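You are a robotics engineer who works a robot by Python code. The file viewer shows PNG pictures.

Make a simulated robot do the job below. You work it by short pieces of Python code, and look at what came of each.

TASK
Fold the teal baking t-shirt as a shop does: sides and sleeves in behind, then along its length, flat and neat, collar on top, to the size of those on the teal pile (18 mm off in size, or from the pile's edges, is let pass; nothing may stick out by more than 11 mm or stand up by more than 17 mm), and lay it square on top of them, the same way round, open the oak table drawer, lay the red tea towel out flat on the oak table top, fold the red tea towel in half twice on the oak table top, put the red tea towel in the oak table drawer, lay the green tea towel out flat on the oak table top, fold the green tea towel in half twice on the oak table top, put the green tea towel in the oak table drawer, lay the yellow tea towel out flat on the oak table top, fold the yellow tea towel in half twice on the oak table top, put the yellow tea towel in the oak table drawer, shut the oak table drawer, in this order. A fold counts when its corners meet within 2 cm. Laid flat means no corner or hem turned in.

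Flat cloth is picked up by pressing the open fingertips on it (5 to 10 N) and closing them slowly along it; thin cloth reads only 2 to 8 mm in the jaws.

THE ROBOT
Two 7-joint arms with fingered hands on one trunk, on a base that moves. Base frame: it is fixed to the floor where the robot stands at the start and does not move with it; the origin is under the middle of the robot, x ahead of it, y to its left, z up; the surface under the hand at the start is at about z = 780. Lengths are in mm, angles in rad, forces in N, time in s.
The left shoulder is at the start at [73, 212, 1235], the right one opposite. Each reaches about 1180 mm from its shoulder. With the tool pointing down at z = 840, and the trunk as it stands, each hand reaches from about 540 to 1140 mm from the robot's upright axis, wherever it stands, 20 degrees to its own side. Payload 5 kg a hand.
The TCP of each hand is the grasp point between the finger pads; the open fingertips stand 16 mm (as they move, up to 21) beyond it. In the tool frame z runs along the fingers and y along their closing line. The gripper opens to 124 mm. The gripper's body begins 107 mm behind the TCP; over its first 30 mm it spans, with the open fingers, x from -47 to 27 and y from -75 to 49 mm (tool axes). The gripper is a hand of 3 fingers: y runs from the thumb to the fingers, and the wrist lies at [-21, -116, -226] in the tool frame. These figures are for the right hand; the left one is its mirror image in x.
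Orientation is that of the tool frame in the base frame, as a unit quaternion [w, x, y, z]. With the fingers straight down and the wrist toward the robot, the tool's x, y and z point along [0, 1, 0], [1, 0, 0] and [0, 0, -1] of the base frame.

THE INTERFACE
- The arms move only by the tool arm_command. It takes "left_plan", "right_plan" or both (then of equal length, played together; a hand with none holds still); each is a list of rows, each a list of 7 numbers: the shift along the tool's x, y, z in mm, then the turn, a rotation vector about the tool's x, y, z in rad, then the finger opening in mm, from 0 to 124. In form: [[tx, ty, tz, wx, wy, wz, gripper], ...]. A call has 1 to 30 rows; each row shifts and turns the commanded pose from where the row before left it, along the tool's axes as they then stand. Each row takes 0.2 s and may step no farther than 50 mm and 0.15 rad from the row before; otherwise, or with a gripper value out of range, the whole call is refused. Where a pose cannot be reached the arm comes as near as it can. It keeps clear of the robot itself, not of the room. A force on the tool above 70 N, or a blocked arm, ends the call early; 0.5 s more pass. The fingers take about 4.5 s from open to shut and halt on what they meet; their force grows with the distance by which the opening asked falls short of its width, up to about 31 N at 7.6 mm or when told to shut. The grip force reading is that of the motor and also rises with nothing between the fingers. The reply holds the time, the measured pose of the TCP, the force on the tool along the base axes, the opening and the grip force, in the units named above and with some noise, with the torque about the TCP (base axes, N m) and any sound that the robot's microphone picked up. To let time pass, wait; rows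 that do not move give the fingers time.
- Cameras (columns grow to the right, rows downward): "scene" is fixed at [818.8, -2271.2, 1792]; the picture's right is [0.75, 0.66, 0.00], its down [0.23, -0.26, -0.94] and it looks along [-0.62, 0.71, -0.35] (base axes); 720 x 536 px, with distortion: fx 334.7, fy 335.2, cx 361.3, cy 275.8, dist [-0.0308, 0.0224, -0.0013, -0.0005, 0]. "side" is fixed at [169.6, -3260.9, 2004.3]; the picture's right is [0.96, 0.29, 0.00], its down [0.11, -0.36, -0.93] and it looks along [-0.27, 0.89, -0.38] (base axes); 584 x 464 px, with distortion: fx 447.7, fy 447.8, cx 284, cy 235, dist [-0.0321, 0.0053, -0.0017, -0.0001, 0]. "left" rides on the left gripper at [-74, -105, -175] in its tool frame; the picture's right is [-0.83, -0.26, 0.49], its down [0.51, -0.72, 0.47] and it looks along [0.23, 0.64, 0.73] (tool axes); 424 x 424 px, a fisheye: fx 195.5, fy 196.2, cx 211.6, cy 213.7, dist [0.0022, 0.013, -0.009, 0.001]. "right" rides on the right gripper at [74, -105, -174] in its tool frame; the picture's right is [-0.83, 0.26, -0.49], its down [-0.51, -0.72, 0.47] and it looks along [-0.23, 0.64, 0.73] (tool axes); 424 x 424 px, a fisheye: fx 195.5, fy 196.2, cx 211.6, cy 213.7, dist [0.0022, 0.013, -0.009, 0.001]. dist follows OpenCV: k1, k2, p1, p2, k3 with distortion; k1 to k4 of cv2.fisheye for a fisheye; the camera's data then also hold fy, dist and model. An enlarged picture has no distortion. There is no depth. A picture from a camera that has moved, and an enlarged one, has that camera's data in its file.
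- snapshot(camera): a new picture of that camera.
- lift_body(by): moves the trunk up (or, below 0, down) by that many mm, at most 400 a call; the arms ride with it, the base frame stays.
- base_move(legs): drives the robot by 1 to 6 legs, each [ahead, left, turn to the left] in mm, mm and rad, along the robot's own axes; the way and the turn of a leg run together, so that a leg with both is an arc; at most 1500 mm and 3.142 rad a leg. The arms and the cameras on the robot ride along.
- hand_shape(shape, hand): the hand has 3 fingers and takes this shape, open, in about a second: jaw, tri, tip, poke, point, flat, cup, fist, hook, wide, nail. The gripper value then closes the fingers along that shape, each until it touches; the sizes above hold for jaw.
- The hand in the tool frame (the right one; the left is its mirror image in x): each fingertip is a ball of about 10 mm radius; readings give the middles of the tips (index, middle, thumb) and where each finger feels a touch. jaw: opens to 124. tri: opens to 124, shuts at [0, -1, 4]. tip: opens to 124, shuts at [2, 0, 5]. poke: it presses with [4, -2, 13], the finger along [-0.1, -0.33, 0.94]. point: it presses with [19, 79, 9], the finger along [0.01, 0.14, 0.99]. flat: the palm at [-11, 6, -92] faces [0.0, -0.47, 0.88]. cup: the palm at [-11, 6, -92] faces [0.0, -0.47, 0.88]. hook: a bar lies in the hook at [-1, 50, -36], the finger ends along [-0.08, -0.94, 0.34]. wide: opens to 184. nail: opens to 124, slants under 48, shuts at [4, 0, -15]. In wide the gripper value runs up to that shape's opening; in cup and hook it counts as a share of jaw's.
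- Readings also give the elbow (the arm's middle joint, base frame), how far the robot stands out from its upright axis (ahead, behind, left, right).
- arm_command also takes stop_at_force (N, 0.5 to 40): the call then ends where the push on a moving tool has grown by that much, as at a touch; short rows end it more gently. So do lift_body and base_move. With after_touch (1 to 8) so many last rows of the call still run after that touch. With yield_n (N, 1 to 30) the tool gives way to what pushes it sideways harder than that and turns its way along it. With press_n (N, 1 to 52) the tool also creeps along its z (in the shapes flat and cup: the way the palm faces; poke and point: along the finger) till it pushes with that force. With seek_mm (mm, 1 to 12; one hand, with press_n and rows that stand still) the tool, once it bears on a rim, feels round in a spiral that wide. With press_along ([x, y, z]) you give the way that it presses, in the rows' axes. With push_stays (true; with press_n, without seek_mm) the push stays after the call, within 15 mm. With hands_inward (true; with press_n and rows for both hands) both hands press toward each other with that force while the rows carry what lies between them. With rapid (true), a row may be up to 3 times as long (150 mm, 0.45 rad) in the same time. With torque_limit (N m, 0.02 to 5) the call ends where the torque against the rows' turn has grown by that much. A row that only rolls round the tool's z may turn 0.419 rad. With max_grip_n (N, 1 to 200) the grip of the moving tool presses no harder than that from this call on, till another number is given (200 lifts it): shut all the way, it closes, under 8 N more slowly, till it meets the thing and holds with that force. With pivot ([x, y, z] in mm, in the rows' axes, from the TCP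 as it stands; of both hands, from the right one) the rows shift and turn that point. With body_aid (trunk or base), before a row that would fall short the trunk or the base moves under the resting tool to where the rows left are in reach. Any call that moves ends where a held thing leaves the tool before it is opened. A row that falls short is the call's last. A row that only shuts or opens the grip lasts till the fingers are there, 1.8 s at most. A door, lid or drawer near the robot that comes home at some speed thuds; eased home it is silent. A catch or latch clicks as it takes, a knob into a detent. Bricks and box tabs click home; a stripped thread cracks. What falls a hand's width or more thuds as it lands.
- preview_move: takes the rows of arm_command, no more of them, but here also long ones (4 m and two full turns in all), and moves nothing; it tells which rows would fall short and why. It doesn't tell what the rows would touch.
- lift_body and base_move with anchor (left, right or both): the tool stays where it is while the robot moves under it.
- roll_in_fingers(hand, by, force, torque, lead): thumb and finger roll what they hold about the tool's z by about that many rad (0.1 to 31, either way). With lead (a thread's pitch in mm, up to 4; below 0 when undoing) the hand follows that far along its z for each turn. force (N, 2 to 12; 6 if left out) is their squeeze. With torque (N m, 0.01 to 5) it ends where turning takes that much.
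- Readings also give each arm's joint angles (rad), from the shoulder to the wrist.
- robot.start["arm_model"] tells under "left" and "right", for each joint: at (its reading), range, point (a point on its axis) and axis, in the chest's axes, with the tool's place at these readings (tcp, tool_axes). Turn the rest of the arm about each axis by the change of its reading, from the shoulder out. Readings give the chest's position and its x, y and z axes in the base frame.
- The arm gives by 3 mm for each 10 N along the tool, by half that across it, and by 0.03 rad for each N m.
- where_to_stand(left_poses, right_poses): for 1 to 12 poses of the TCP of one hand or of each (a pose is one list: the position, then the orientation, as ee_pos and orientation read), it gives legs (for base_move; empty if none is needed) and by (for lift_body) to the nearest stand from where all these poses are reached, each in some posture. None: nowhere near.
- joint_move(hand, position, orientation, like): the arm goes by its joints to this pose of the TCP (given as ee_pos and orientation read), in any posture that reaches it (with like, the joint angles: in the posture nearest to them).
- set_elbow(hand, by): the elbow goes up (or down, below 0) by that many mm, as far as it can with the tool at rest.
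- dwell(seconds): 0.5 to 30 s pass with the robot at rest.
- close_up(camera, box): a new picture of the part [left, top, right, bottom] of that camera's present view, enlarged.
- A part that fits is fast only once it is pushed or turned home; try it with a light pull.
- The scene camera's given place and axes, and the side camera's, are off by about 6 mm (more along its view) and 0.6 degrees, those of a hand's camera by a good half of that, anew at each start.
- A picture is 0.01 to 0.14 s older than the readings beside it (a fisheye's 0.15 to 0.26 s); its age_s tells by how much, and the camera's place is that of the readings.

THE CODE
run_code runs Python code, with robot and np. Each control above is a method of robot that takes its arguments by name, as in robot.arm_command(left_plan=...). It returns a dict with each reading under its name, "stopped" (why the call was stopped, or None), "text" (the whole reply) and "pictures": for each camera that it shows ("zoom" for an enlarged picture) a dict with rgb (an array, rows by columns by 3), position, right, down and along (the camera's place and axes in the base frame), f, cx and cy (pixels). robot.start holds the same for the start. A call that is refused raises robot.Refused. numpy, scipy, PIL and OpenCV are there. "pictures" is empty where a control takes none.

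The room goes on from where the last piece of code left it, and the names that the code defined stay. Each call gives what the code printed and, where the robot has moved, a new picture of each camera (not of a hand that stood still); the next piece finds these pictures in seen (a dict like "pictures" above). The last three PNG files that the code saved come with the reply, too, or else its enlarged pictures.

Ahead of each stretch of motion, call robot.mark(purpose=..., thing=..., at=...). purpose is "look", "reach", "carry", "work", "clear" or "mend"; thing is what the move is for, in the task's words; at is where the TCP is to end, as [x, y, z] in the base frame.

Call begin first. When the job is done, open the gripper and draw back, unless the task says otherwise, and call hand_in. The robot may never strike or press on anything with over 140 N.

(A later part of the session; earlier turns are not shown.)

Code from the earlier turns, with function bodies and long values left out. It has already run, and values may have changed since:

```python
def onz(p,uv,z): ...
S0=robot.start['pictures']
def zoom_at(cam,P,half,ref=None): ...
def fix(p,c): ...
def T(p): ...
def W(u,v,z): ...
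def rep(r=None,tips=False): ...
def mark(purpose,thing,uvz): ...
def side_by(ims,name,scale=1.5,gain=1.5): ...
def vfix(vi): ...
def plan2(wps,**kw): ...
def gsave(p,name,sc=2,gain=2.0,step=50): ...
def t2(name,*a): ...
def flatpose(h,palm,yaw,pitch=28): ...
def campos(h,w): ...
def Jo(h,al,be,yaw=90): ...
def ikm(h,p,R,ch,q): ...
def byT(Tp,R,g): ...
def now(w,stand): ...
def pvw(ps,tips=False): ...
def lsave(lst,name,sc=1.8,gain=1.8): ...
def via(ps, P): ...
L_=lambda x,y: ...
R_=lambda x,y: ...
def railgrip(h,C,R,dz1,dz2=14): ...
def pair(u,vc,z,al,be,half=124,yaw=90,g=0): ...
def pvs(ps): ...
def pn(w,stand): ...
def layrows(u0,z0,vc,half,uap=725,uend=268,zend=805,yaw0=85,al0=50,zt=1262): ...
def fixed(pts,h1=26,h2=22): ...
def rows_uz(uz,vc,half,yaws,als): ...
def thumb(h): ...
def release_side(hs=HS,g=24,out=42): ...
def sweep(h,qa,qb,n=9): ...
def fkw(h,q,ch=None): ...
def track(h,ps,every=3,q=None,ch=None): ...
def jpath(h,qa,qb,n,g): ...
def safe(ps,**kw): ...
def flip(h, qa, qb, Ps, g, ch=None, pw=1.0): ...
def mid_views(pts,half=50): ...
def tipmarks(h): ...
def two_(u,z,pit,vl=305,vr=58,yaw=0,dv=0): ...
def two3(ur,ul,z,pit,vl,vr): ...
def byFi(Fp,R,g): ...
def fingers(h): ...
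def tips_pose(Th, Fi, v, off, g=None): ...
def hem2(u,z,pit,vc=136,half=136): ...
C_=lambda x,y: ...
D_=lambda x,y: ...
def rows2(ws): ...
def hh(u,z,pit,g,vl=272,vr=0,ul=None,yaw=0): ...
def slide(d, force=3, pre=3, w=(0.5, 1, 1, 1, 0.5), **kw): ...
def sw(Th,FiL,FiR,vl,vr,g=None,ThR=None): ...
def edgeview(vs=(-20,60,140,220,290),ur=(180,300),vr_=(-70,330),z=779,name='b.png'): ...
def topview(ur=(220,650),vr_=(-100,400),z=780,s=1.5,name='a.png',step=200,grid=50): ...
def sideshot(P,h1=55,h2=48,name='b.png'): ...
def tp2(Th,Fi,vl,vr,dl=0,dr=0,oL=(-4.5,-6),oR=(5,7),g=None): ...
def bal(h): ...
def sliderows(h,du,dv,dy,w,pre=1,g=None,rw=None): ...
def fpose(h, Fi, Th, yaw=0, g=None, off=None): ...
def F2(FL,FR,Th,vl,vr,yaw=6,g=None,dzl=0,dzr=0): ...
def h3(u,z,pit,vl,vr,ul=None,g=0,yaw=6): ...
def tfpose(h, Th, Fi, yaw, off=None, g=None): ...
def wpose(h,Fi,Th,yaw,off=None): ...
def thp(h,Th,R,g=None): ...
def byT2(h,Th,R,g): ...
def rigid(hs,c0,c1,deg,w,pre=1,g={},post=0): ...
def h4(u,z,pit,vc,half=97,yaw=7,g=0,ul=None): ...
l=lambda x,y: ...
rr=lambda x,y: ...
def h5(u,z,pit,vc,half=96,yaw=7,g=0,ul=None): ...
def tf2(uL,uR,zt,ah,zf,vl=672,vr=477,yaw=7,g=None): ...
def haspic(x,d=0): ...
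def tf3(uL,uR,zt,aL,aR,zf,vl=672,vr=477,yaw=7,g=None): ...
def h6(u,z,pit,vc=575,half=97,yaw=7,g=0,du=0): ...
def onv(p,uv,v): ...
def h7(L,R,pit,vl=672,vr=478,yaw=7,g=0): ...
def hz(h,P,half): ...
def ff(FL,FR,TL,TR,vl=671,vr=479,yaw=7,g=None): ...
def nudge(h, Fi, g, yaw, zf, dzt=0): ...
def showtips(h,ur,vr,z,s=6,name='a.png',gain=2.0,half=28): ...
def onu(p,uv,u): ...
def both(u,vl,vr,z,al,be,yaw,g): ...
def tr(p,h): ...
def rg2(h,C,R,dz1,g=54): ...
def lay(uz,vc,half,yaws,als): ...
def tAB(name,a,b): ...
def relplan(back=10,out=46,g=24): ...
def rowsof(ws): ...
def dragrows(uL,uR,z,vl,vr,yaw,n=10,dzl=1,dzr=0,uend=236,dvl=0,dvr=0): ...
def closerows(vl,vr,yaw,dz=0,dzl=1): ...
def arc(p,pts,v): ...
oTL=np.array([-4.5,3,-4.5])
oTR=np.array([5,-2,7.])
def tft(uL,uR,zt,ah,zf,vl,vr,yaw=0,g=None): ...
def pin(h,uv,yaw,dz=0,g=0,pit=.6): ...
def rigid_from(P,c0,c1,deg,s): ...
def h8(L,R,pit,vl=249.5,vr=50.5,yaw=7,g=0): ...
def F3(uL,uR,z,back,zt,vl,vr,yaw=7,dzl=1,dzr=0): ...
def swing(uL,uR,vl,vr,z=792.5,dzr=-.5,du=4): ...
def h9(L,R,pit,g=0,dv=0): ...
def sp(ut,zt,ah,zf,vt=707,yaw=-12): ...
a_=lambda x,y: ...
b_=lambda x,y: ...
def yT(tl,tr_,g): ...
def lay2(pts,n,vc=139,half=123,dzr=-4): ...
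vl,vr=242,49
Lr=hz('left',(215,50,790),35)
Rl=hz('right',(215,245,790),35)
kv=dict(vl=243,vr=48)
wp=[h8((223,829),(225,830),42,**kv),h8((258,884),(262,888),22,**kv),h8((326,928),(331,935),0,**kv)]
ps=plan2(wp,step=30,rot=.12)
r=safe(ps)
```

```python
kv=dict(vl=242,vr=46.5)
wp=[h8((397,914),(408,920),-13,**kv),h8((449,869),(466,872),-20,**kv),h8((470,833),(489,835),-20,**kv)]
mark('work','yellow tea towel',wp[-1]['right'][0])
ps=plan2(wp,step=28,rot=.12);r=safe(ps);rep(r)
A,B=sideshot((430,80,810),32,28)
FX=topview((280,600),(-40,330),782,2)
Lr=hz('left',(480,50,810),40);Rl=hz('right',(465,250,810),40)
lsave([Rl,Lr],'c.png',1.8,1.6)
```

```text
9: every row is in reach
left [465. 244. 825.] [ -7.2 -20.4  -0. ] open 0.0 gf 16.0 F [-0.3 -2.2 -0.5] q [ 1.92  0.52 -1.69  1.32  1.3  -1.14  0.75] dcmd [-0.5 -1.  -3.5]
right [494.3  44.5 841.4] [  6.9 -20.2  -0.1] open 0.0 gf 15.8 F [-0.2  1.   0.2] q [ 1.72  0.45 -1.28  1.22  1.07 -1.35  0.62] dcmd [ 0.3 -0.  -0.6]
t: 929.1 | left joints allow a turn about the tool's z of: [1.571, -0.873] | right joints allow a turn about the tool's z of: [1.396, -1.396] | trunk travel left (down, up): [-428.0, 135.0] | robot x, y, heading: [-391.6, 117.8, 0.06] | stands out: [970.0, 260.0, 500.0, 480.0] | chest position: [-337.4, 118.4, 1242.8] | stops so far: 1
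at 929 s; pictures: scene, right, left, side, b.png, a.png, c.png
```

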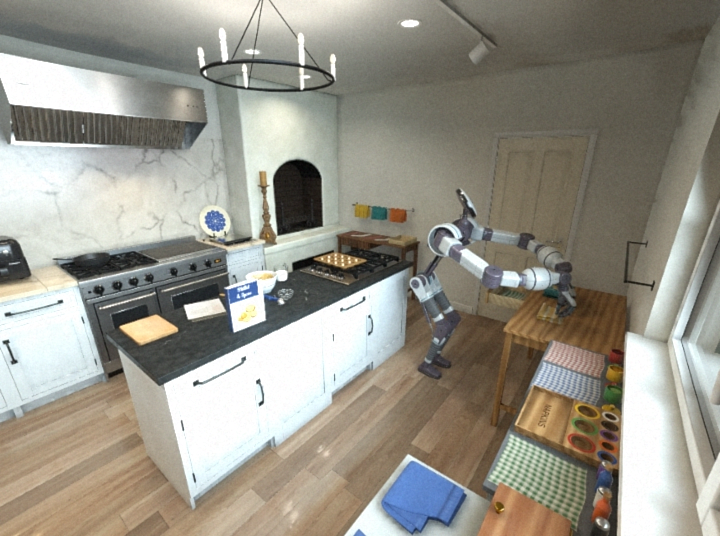

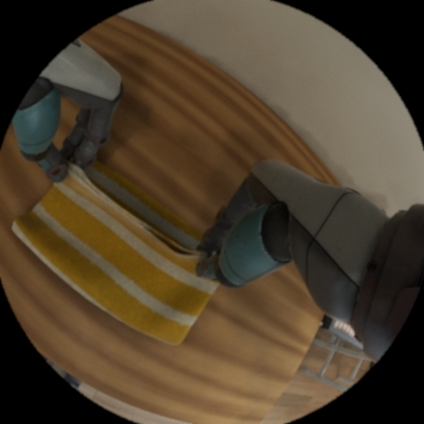

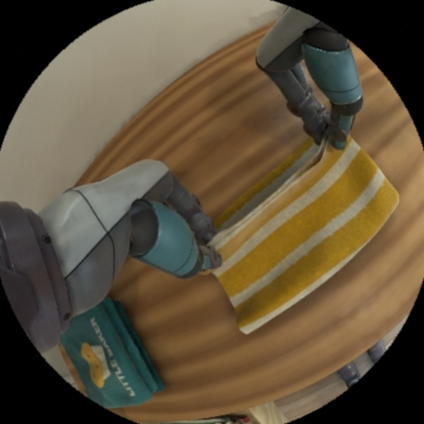

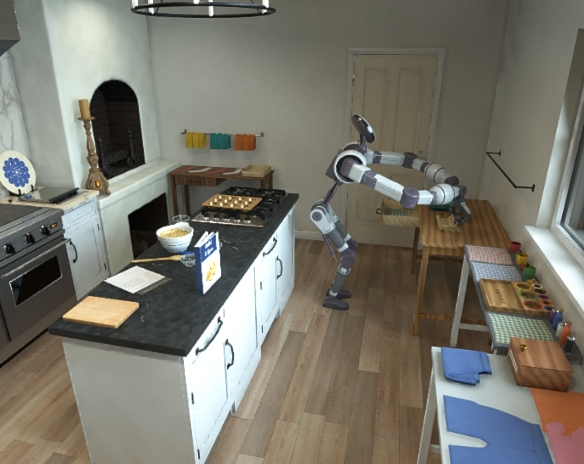

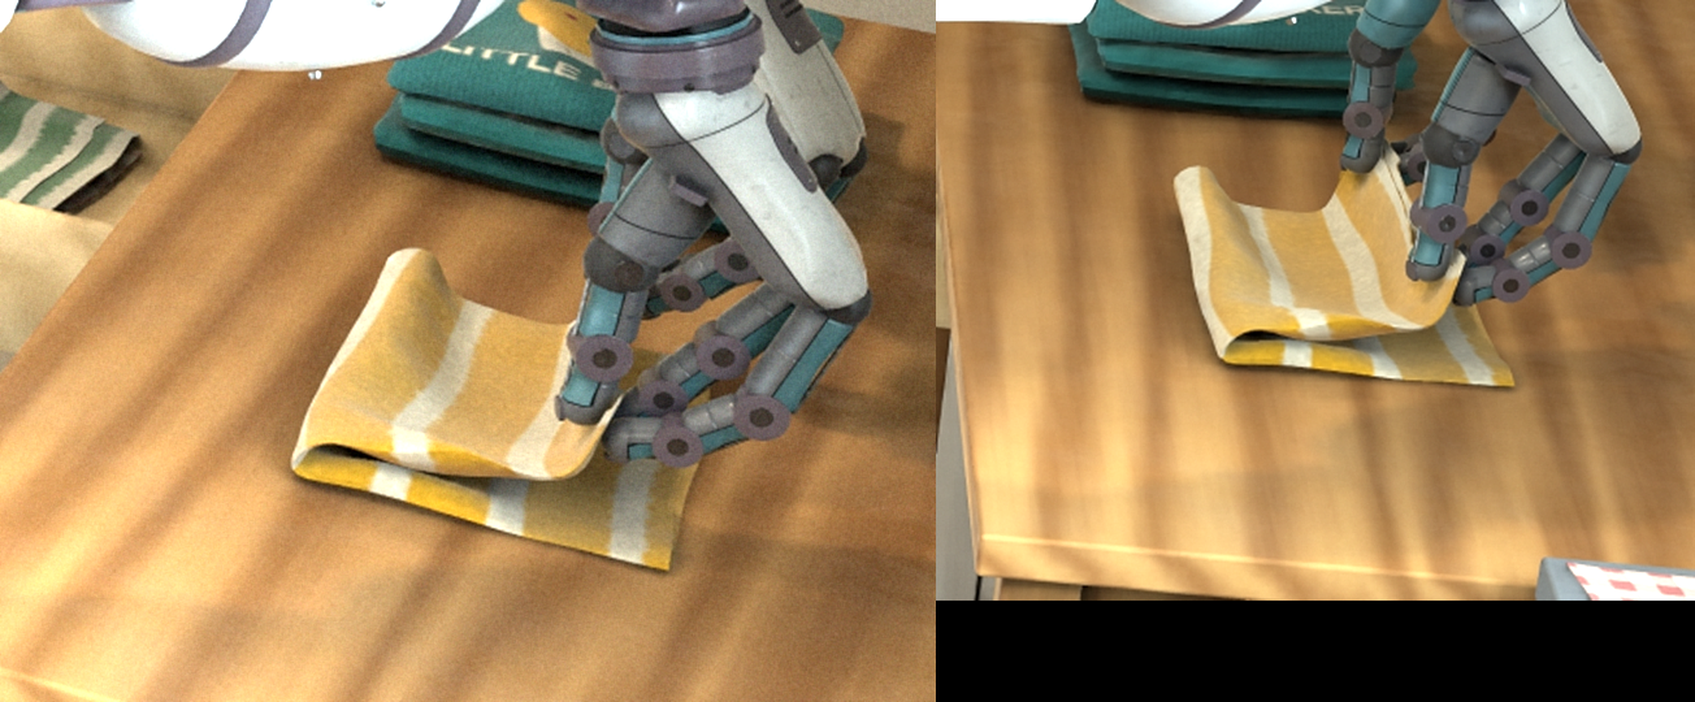

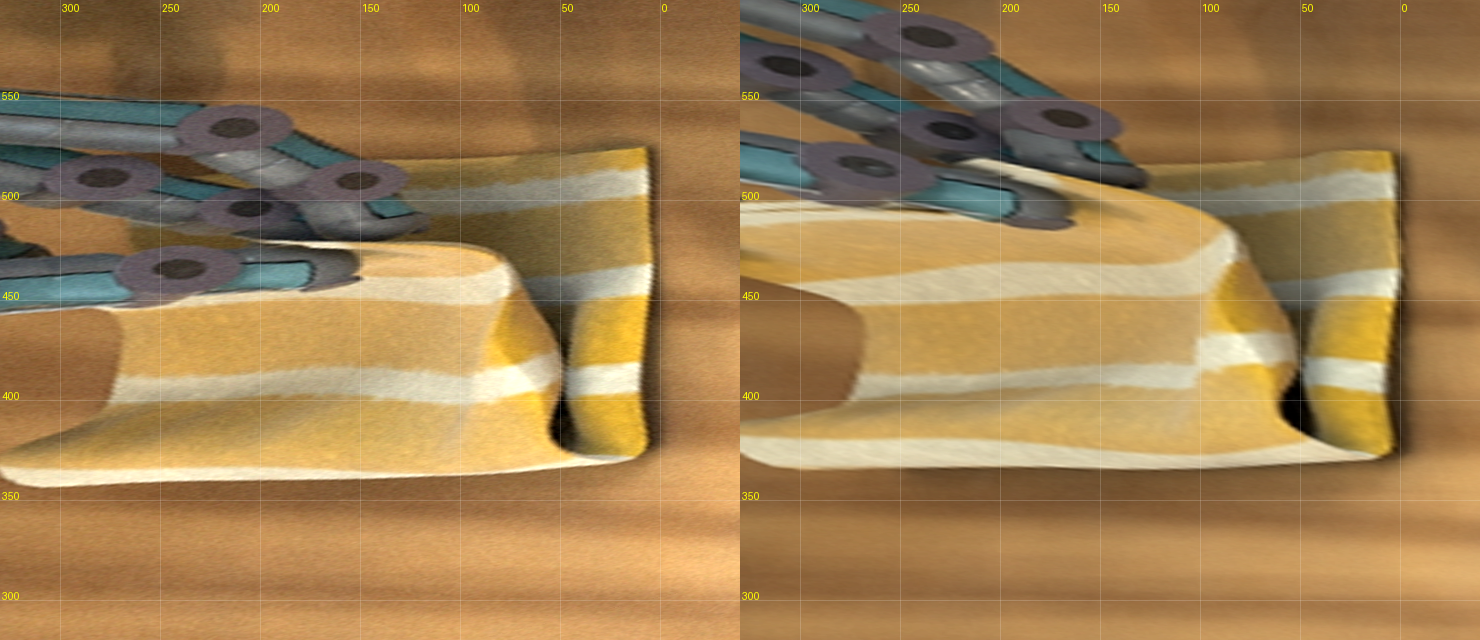

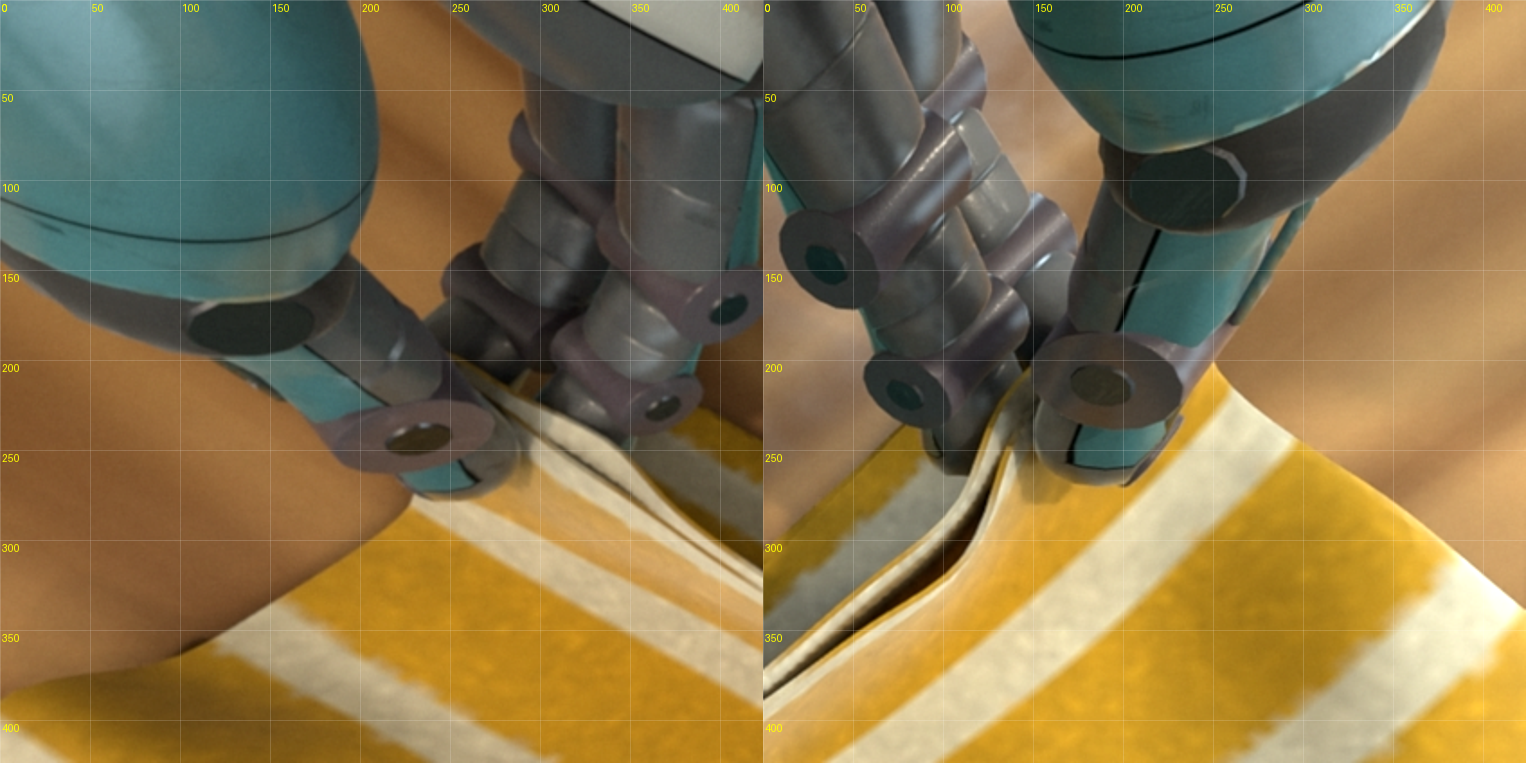

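```python
wp=[h8((480,818),(499,819),-20,**kv),h8((486,808),(504,808),-20,**kv)]
mark('work','yellow tea towel',wp[-1]['right'][0])
ps=plan2(wp,n=4);r=safe(ps);rep(r,True)
A,B=sideshot((430,80,800),32,28)
FX=topview((280,600),(-40,330),786,2)
print(thumb('left')-oTL,thumb('right')-oTR)
```

```text
4: every row is in reach
left [482.  244.  800.7] [ -7.1 -20.4  -0. ] open 0.0 gf 16.1 F [-0.3 -2.2  1.2] q [ 1.88  0.48 -1.68  1.23  1.3  -1.12  0.71] dcmd [ 0.5 -1.  -2.8]
    tips [[-8.0, 14.0, 4.4], [15.8, 7.1, 6.1], [-1.4, -6.3, 3.8]] [[492.5, 234.7, 791.7], [488.4, 259.2, 792.5], [474.6, 243.5, 799.3]]
right [509.6  44.  814. ] [  6.9 -20.2  -0.1] open 0.0 gf 15.9 F [-0.2  0.8  0.9] q [ 1.7   0.41 -1.3   1.13  1.07 -1.3   0.58] dcmd [ 0.6 -0.5 -1. ]
    tips [[8.0, 6.6, 5.3], [-15.0, 6.2, 6.7], [0.2, -13.3, 4.2]] [[513.0, 52.4, 806.7], [514.9, 29.5, 805.6], [495.8, 42.5, 814.7]]
t: 930.3 | left joints allow a turn about the tool's z of: [1.396, -0.873] | right joints allow a turn about the tool's z of: [1.396, -1.222] | trunk travel left (down, up): [-428.0, 135.0] | robot x, y, heading: [-391.6, 117.8, 0.06] | stands out: [980.0, 260.0, 480.0, 460.0] | chest position: [-337.1, 118.5, 1242.8] | stops so far: 1
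[479.14637362 240.53545671 803.83165139] [490.78745058  44.50715838 807.65436261]
at 930 s; pictures: scene, right, left, side, b.png, a.png
```

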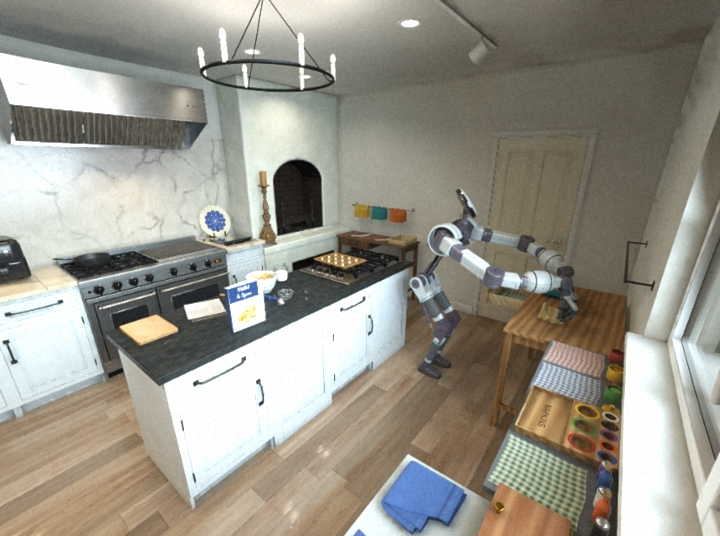

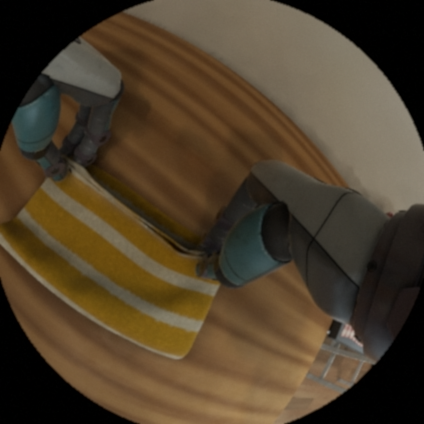

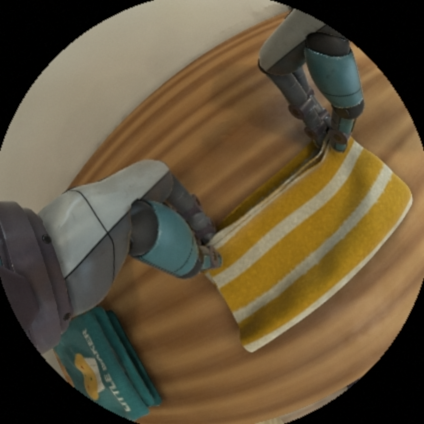

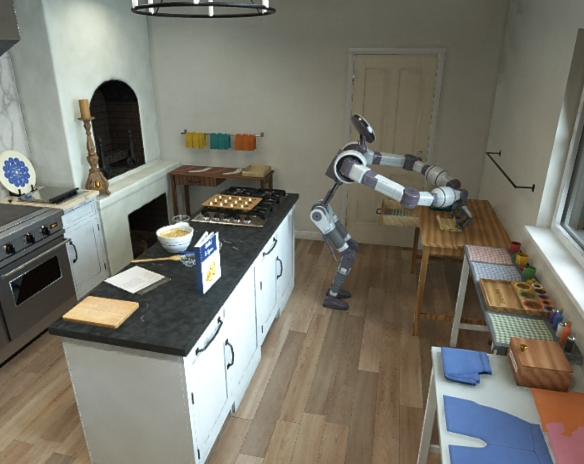

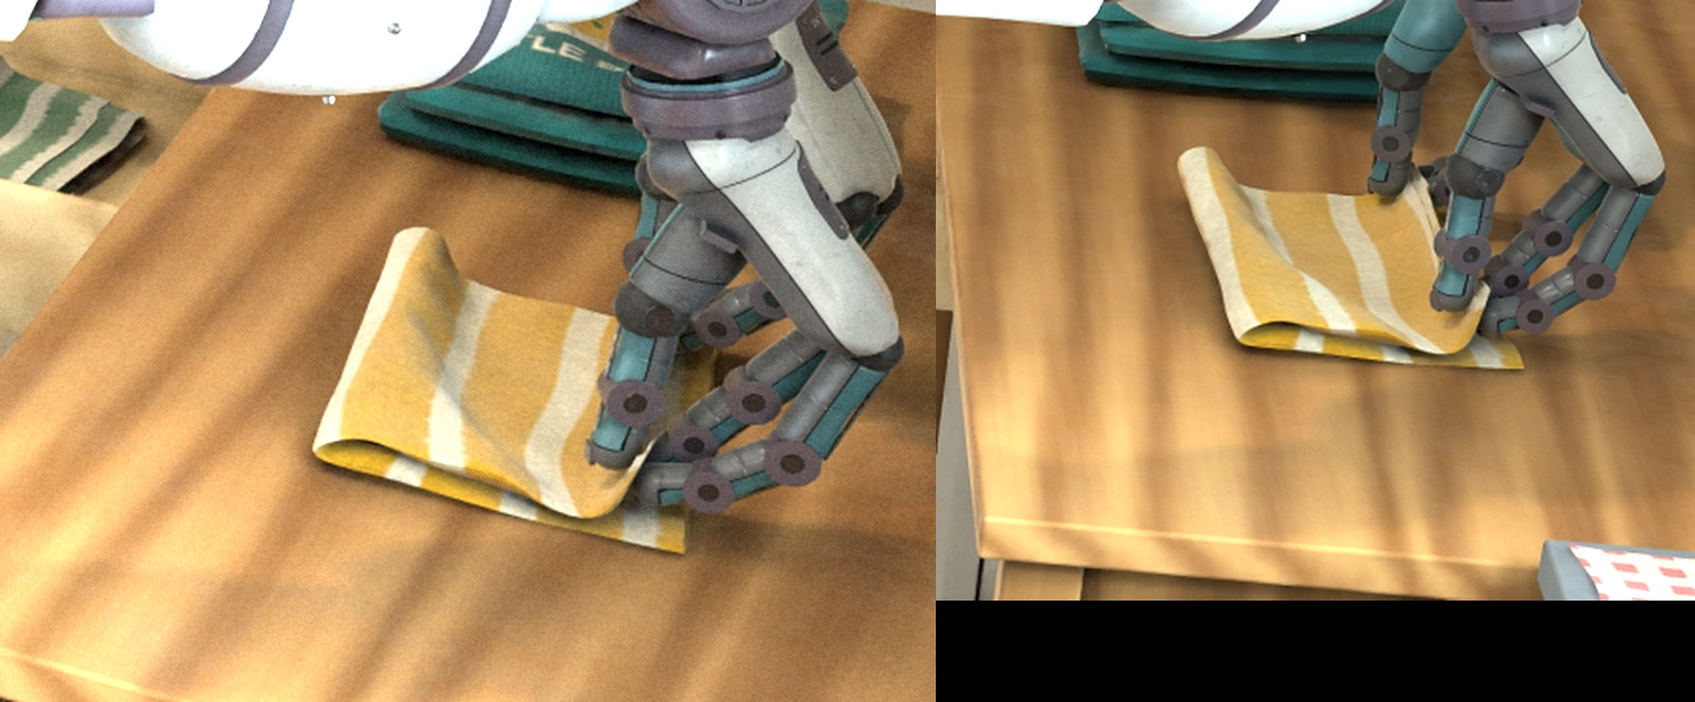

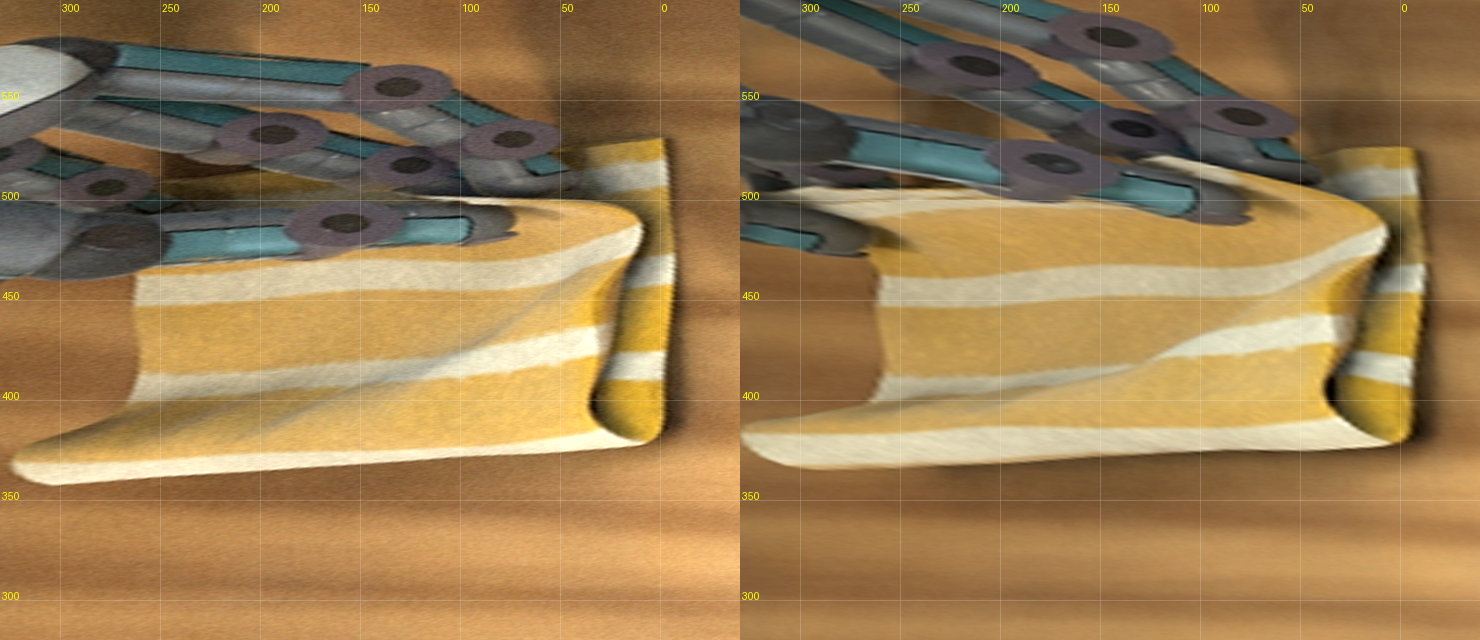

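```python
wp=[tft(480,493,803,30,796.5,241,45,7),tft(480,493,799,48,796.5,241,45,7),tft(480,493,796.5,62,797.5,241,45,7)]
mark('clear','yellow tea towel',wp[-1]['right'][0])
ps=plan2(wp,n=6);r=safe(ps,max_grip_n=16);rep(r,True)
A,B=sideshot((450,80,800),32,28)
Lr=hz('left',(510,45,790),40);Rl=hz('right',(500,250,790),40)
lsave([Rl,Lr],'a.png',1.8,1.6)
```

```text
6: every row is in reach
left [505.4 239.4 793. ] [-7.2  0.3  0.2] open 33.0 gf 0.1 F [-0.4 -0.7 -0.3] q [ 1.85  0.57 -1.71  1.44  0.85 -0.88  1.04] dcmd [-0.8 -0.9 -3.7]
    tips [[-8.4, 28.1, 5.2], [16.4, 28.3, 4.9], [0.3, -28.4, 3.2]] [[532.2, 227.5, 787.9], [535.5, 252.1, 788.3], [477.2, 243.2, 789.6]]
right [529.4  46.  807.5] [6.8 0.9 0.2] open 28.3 gf 0.0 F [-0.  -0.7  0.3] q [ 1.63  0.53 -1.32  1.37  0.74 -1.03  0.83] dcmd [ 0.7 -0.7 -0.7]
    tips [[9.5, 26.3, 5.7], [-15.6, 25.8, 5.0], [-0.4, -25.9, 4.1]] [[554.5, 58.6, 802.2], [556.9, 33.6, 802.9], [503.8, 42.6, 803.0]]
t: 932.0 | left joints allow a turn about the tool's z of: [1.92, -2.269] | right joints allow a turn about the tool's z of: [2.094, -1.745] | trunk travel left (down, up): [-428.0, 135.0] | robot x, y, heading: [-391.6, 117.8, 0.06] | stands out: [990.0, 260.0, 530.0, 520.0] | chest position: [-337.1, 118.2, 1242.4] | stops so far: 1
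at 932 s; pictures: scene, right, left, side, b.png, a.png
```

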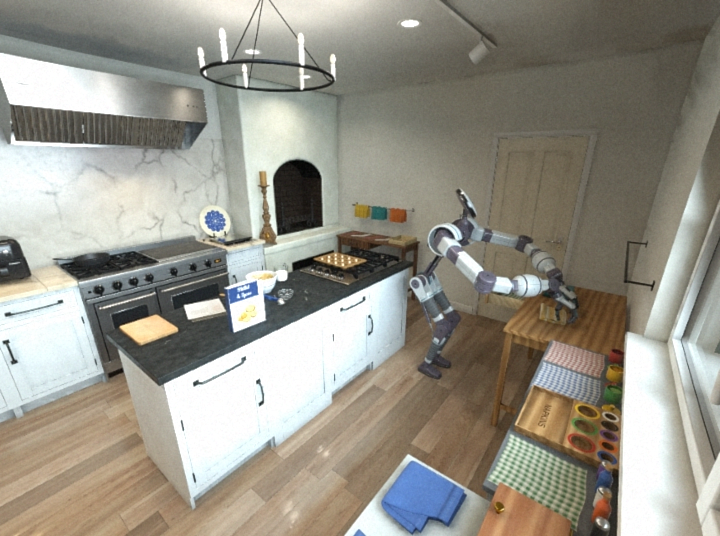

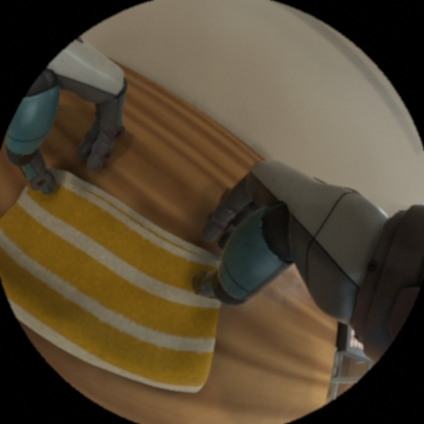

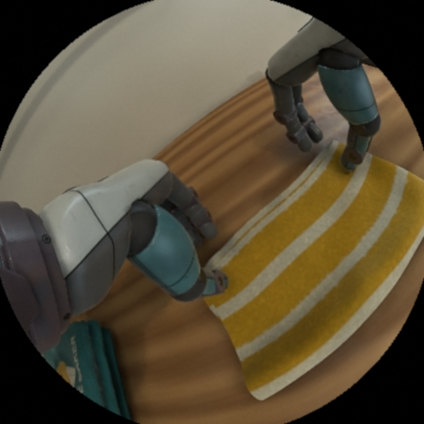

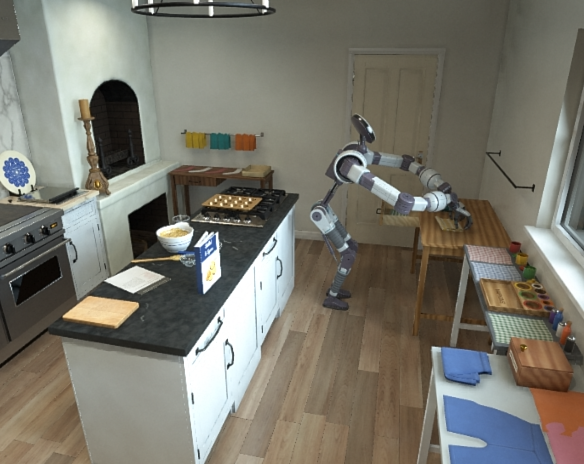

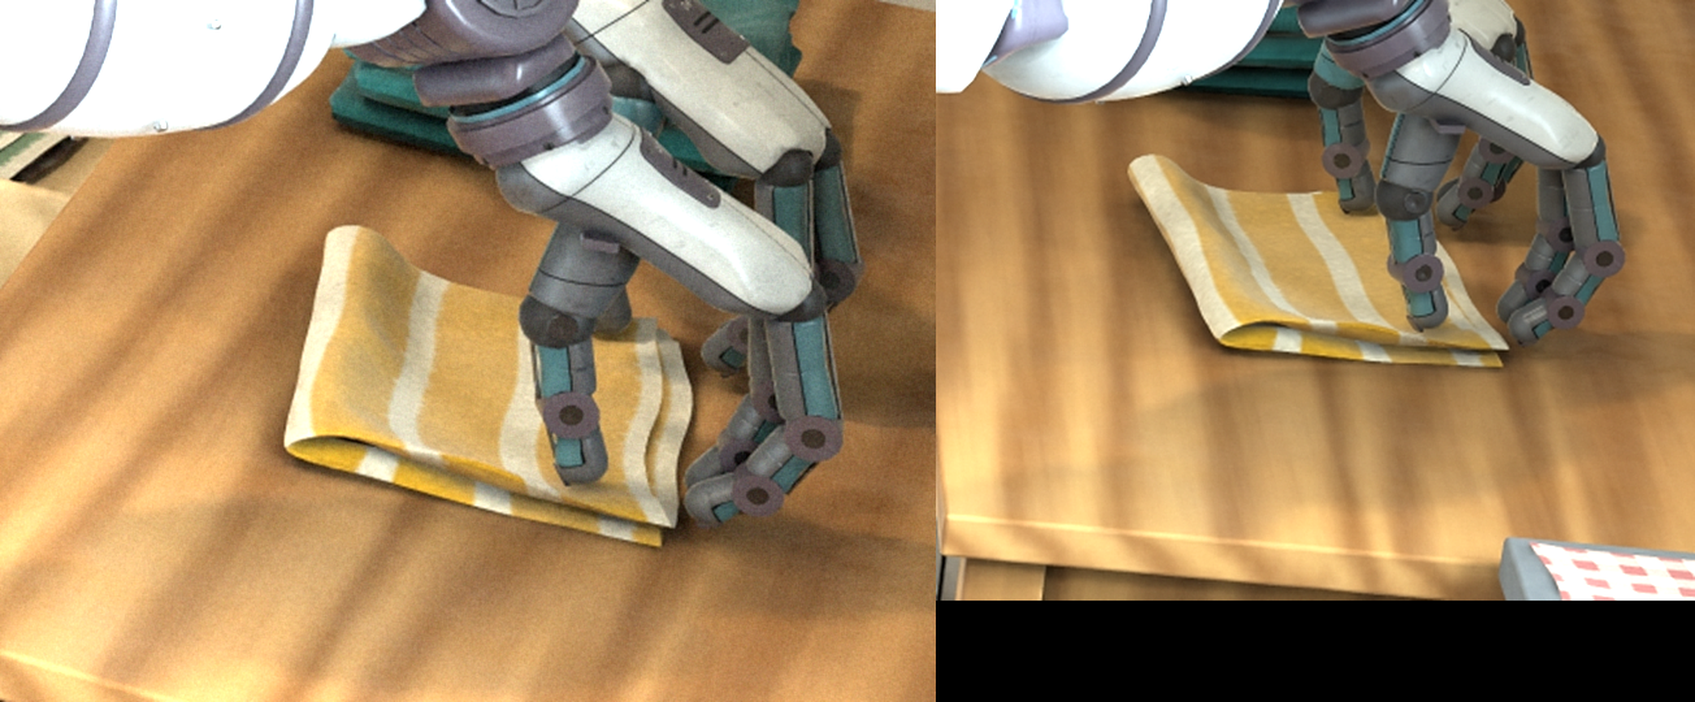

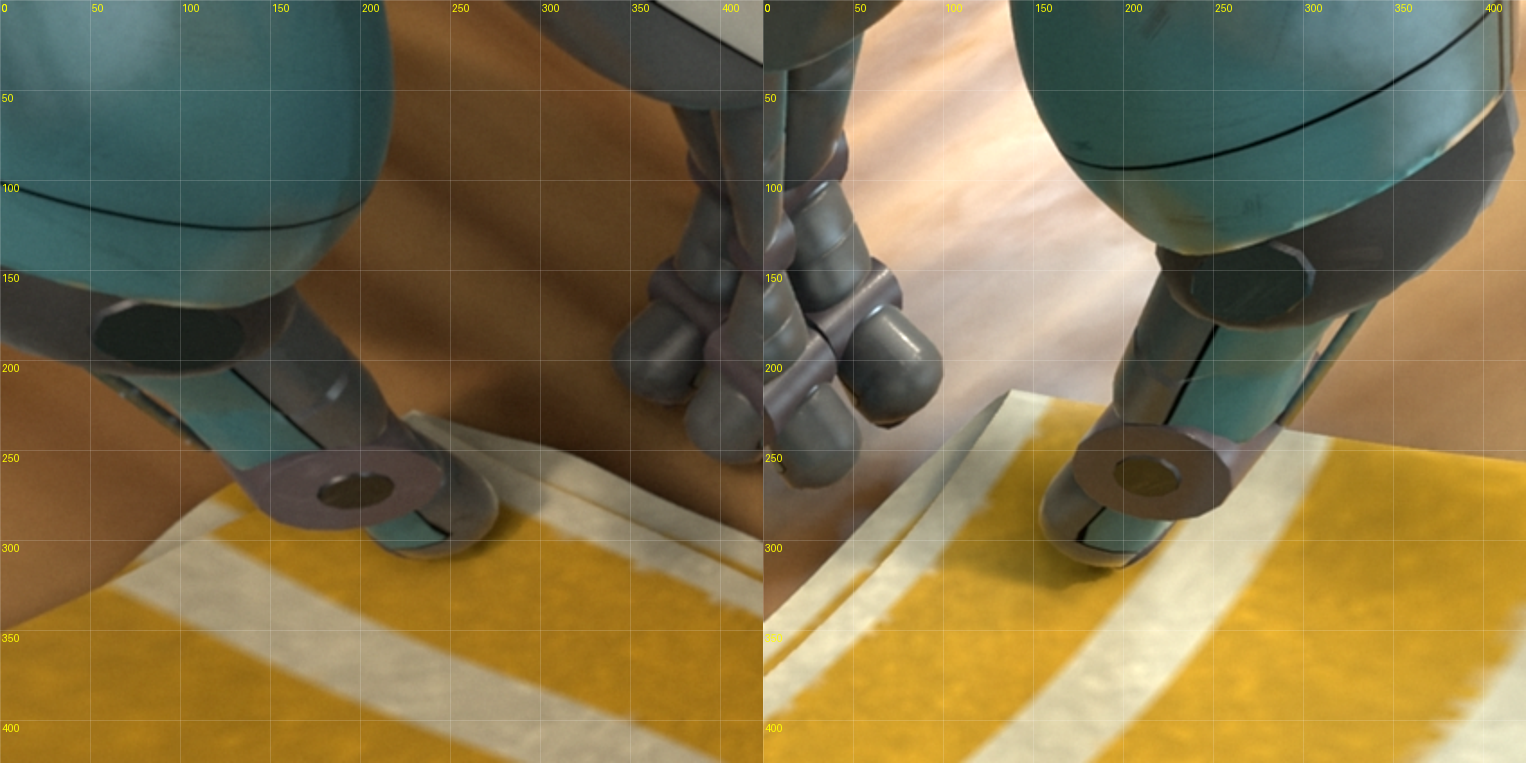

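```python
hov=dict(left=fpose('left',(397,240,834),(337,842),-7),right=fpose('right',(413,45,834),(353,842),7))
up=tft(475,488,823,60,821,241,45,7)
mark('clear','yellow tea towel',hov['right'][0])
ps=plan2([up,hov],step=30,ts=[0,.35,1]);r=safe(ps);rep(r,True)
A,B=sideshot((450,80,800),32,28)
FX=topview((300,580),(-30,310),786,2.3)
Lr=hz('left',(520,10,790),25);Rl=hz('right',(500,258,790),25)
lsave([Rl,Lr],'c.png',1.8,1.6)
```

```text
12: every row is in reach
left [362.8 245.9 835.4] [-7.1 -7.8  0.1] open 41.3 gf 0.1 F [-0.3 -0.3 -0.4] q [ 1.91  0.74 -1.72  1.83  0.93 -1.11  1.15] dcmd [-0.2 -0.7 -3.3]
    tips [[-7.5, 28.6, 4.9], [16.4, 30.3, 5.3], [-0.8, -30.1, 3.7]] [[389.3, 235.1, 826.7], [393.9, 258.6, 826.1], [332.6, 248.9, 835.8]]
right [389.2  39.2 846.3] [ 7.1 -7.2  0.1] open 39.0 gf 0.1 F [-0.1 -0.8  0. ] q [ 1.63  0.7  -1.32  1.77  0.83 -1.29  0.96] dcmd [ 0.6 -0.2 -0.9]
    tips [[8.3, 28.4, 4.9], [-16.8, 30.8, 4.2], [0.2, -30.5, 4.0]] [[415.5, 50.9, 837.9], [421.0, 26.3, 838.2], [358.6, 35.6, 846.2]]
t: 935.2 | left joints allow a turn about the tool's z of: [3.665, -2.094] | right joints allow a turn about the tool's z of: [2.269, -3.491] | trunk travel left (down, up): [-428.0, 135.0] | robot x, y, heading: [-391.6, 117.8, 0.06] | stands out: [850.0, 260.0, 590.0, 580.0] | chest position: [-337.0, 118.4, 1242.2] | stops so far: 1
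at 935 s; pictures: scene, right, left, side, b.png, a.png, c.png
```

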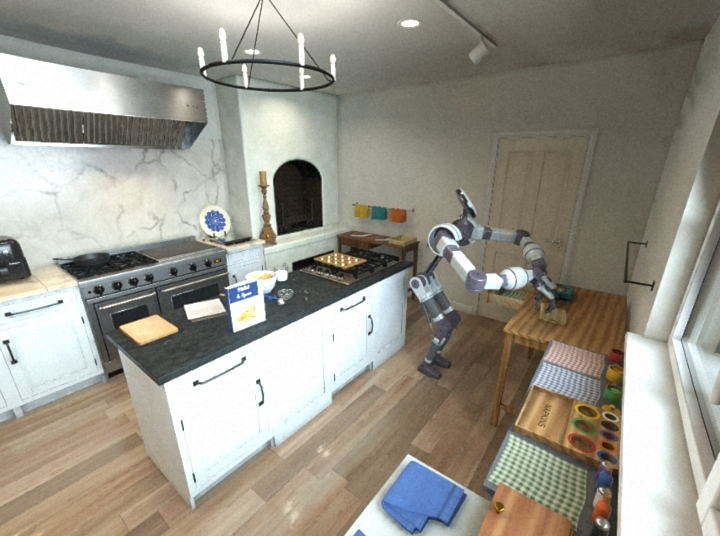

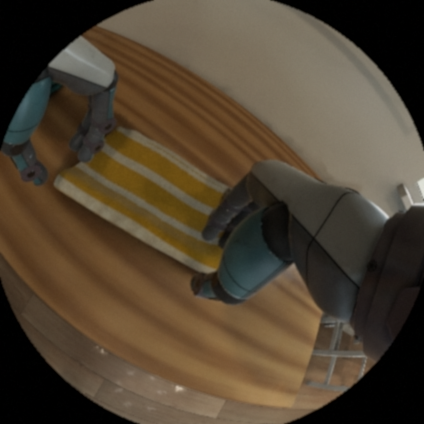

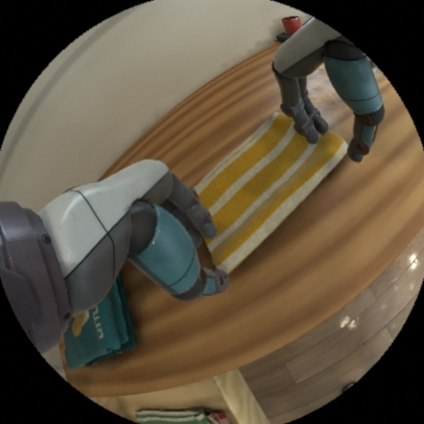

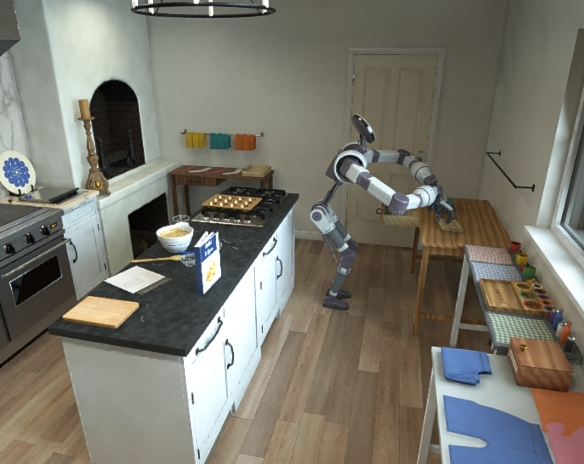

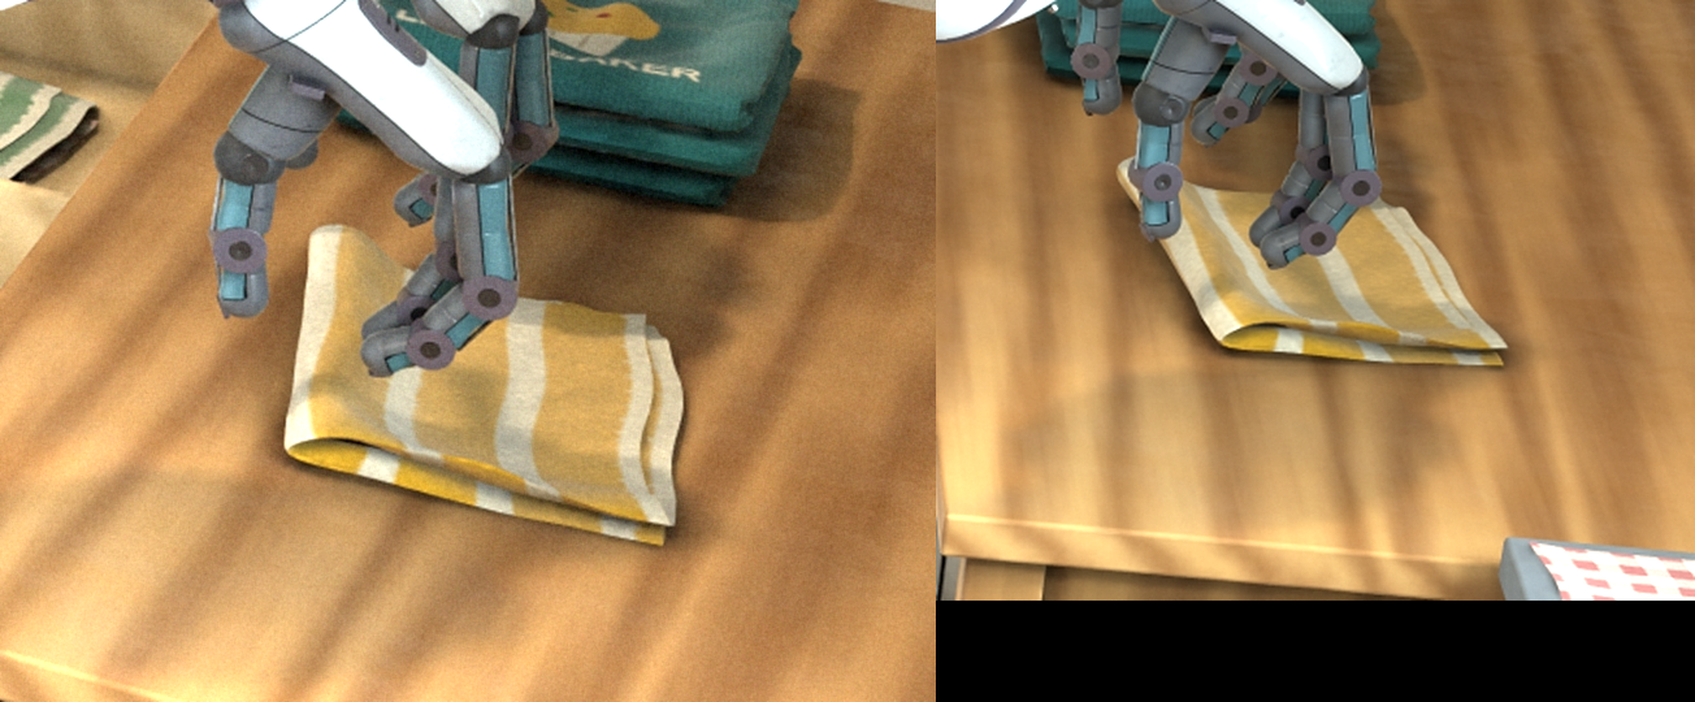

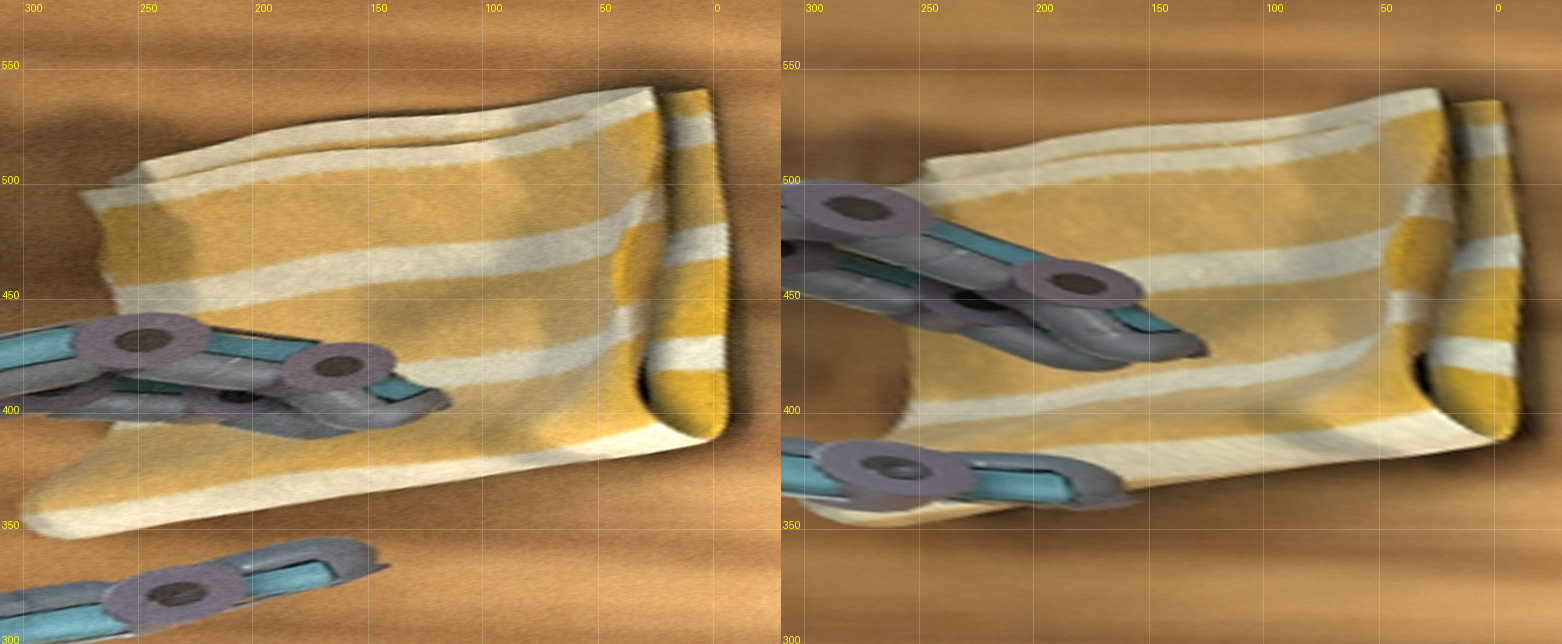

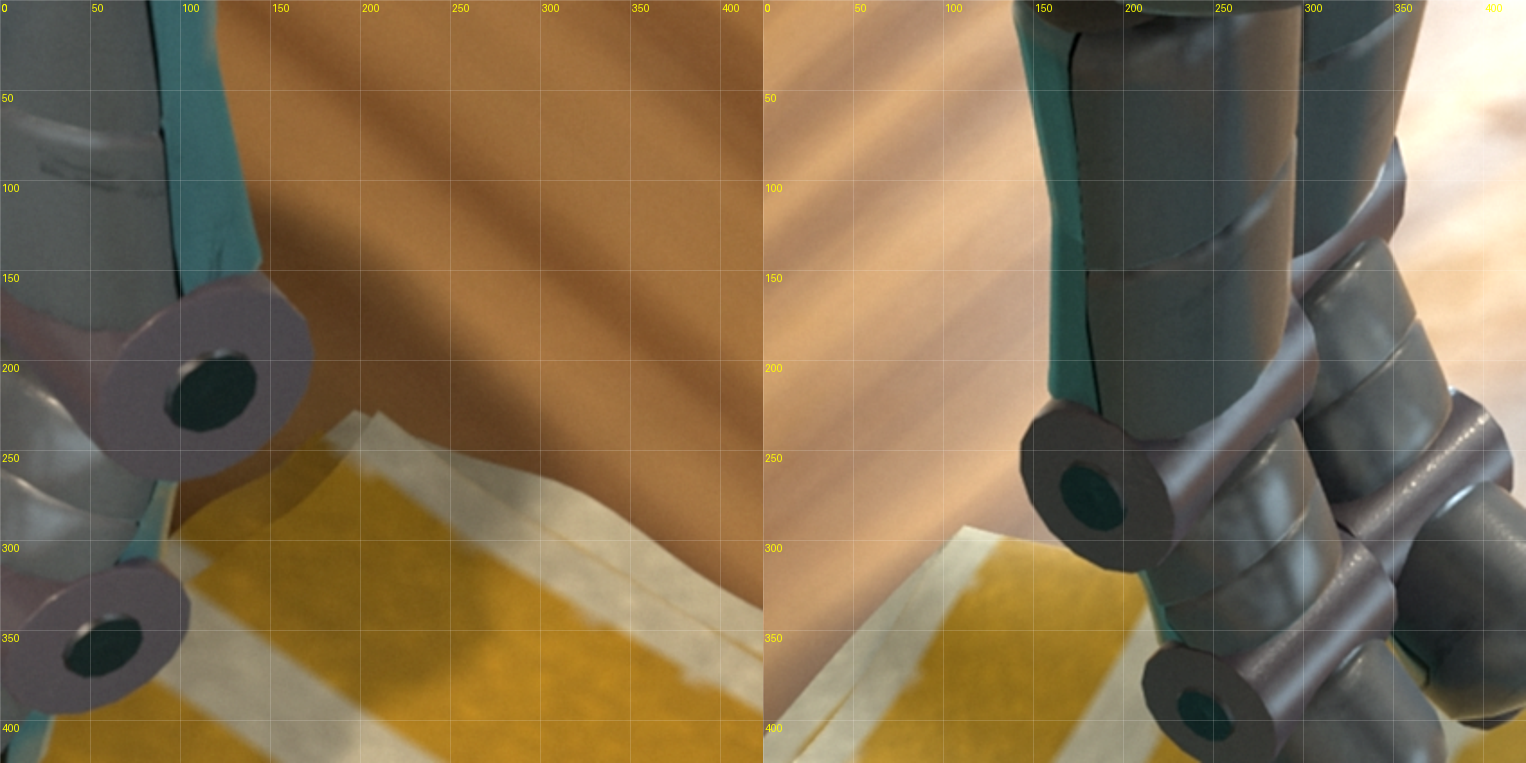

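```python
for n,a,b in [('R upper',(676,524),(1507,347)),('R lower',(664,545),(1503,366)),('L outer top',(645,315),(1402,207)),('foldR',(286,447),(1222,343)),('foldL',(312,232),(1120,163))]: tAB(n,a,b)
Rt=tr(Rl,'right')
print('inner top',T(onz(Rt,(196,228),785)).round(1),'outer top',T(onz(Rt,(210,229),787)).round(1))
A2=fix(zoom_at('scene',W(497,262,784),12,S0['scene']),'scene');B2=fix(zoom_at('side',W(497,262,784),10,S0['side']),'side')
side_by([A2,B2],'b.png',1.2,1.6)
Ll=hz('left',(480,262,786),40);lsave([Ll],'a.png',1.8,1.8)
```

```text
R upper [543.   35.6 782.9] [0.0, 0.0]
R lower [540.9  26.5 775.1] [0.2, 0.2]
L outer top [502.3 207.9 805.4] [5.3, 5.3]
foldR [389.4  -2.1 787.1] [1.4, 1.4]
foldL [350.2 248.1 799.3] [0.7, 0.7]
inner top [495.8 264.1 785. ] outer top [496.8 260.8 787. ]
at 935 s; pictures: b.png, a.png
```

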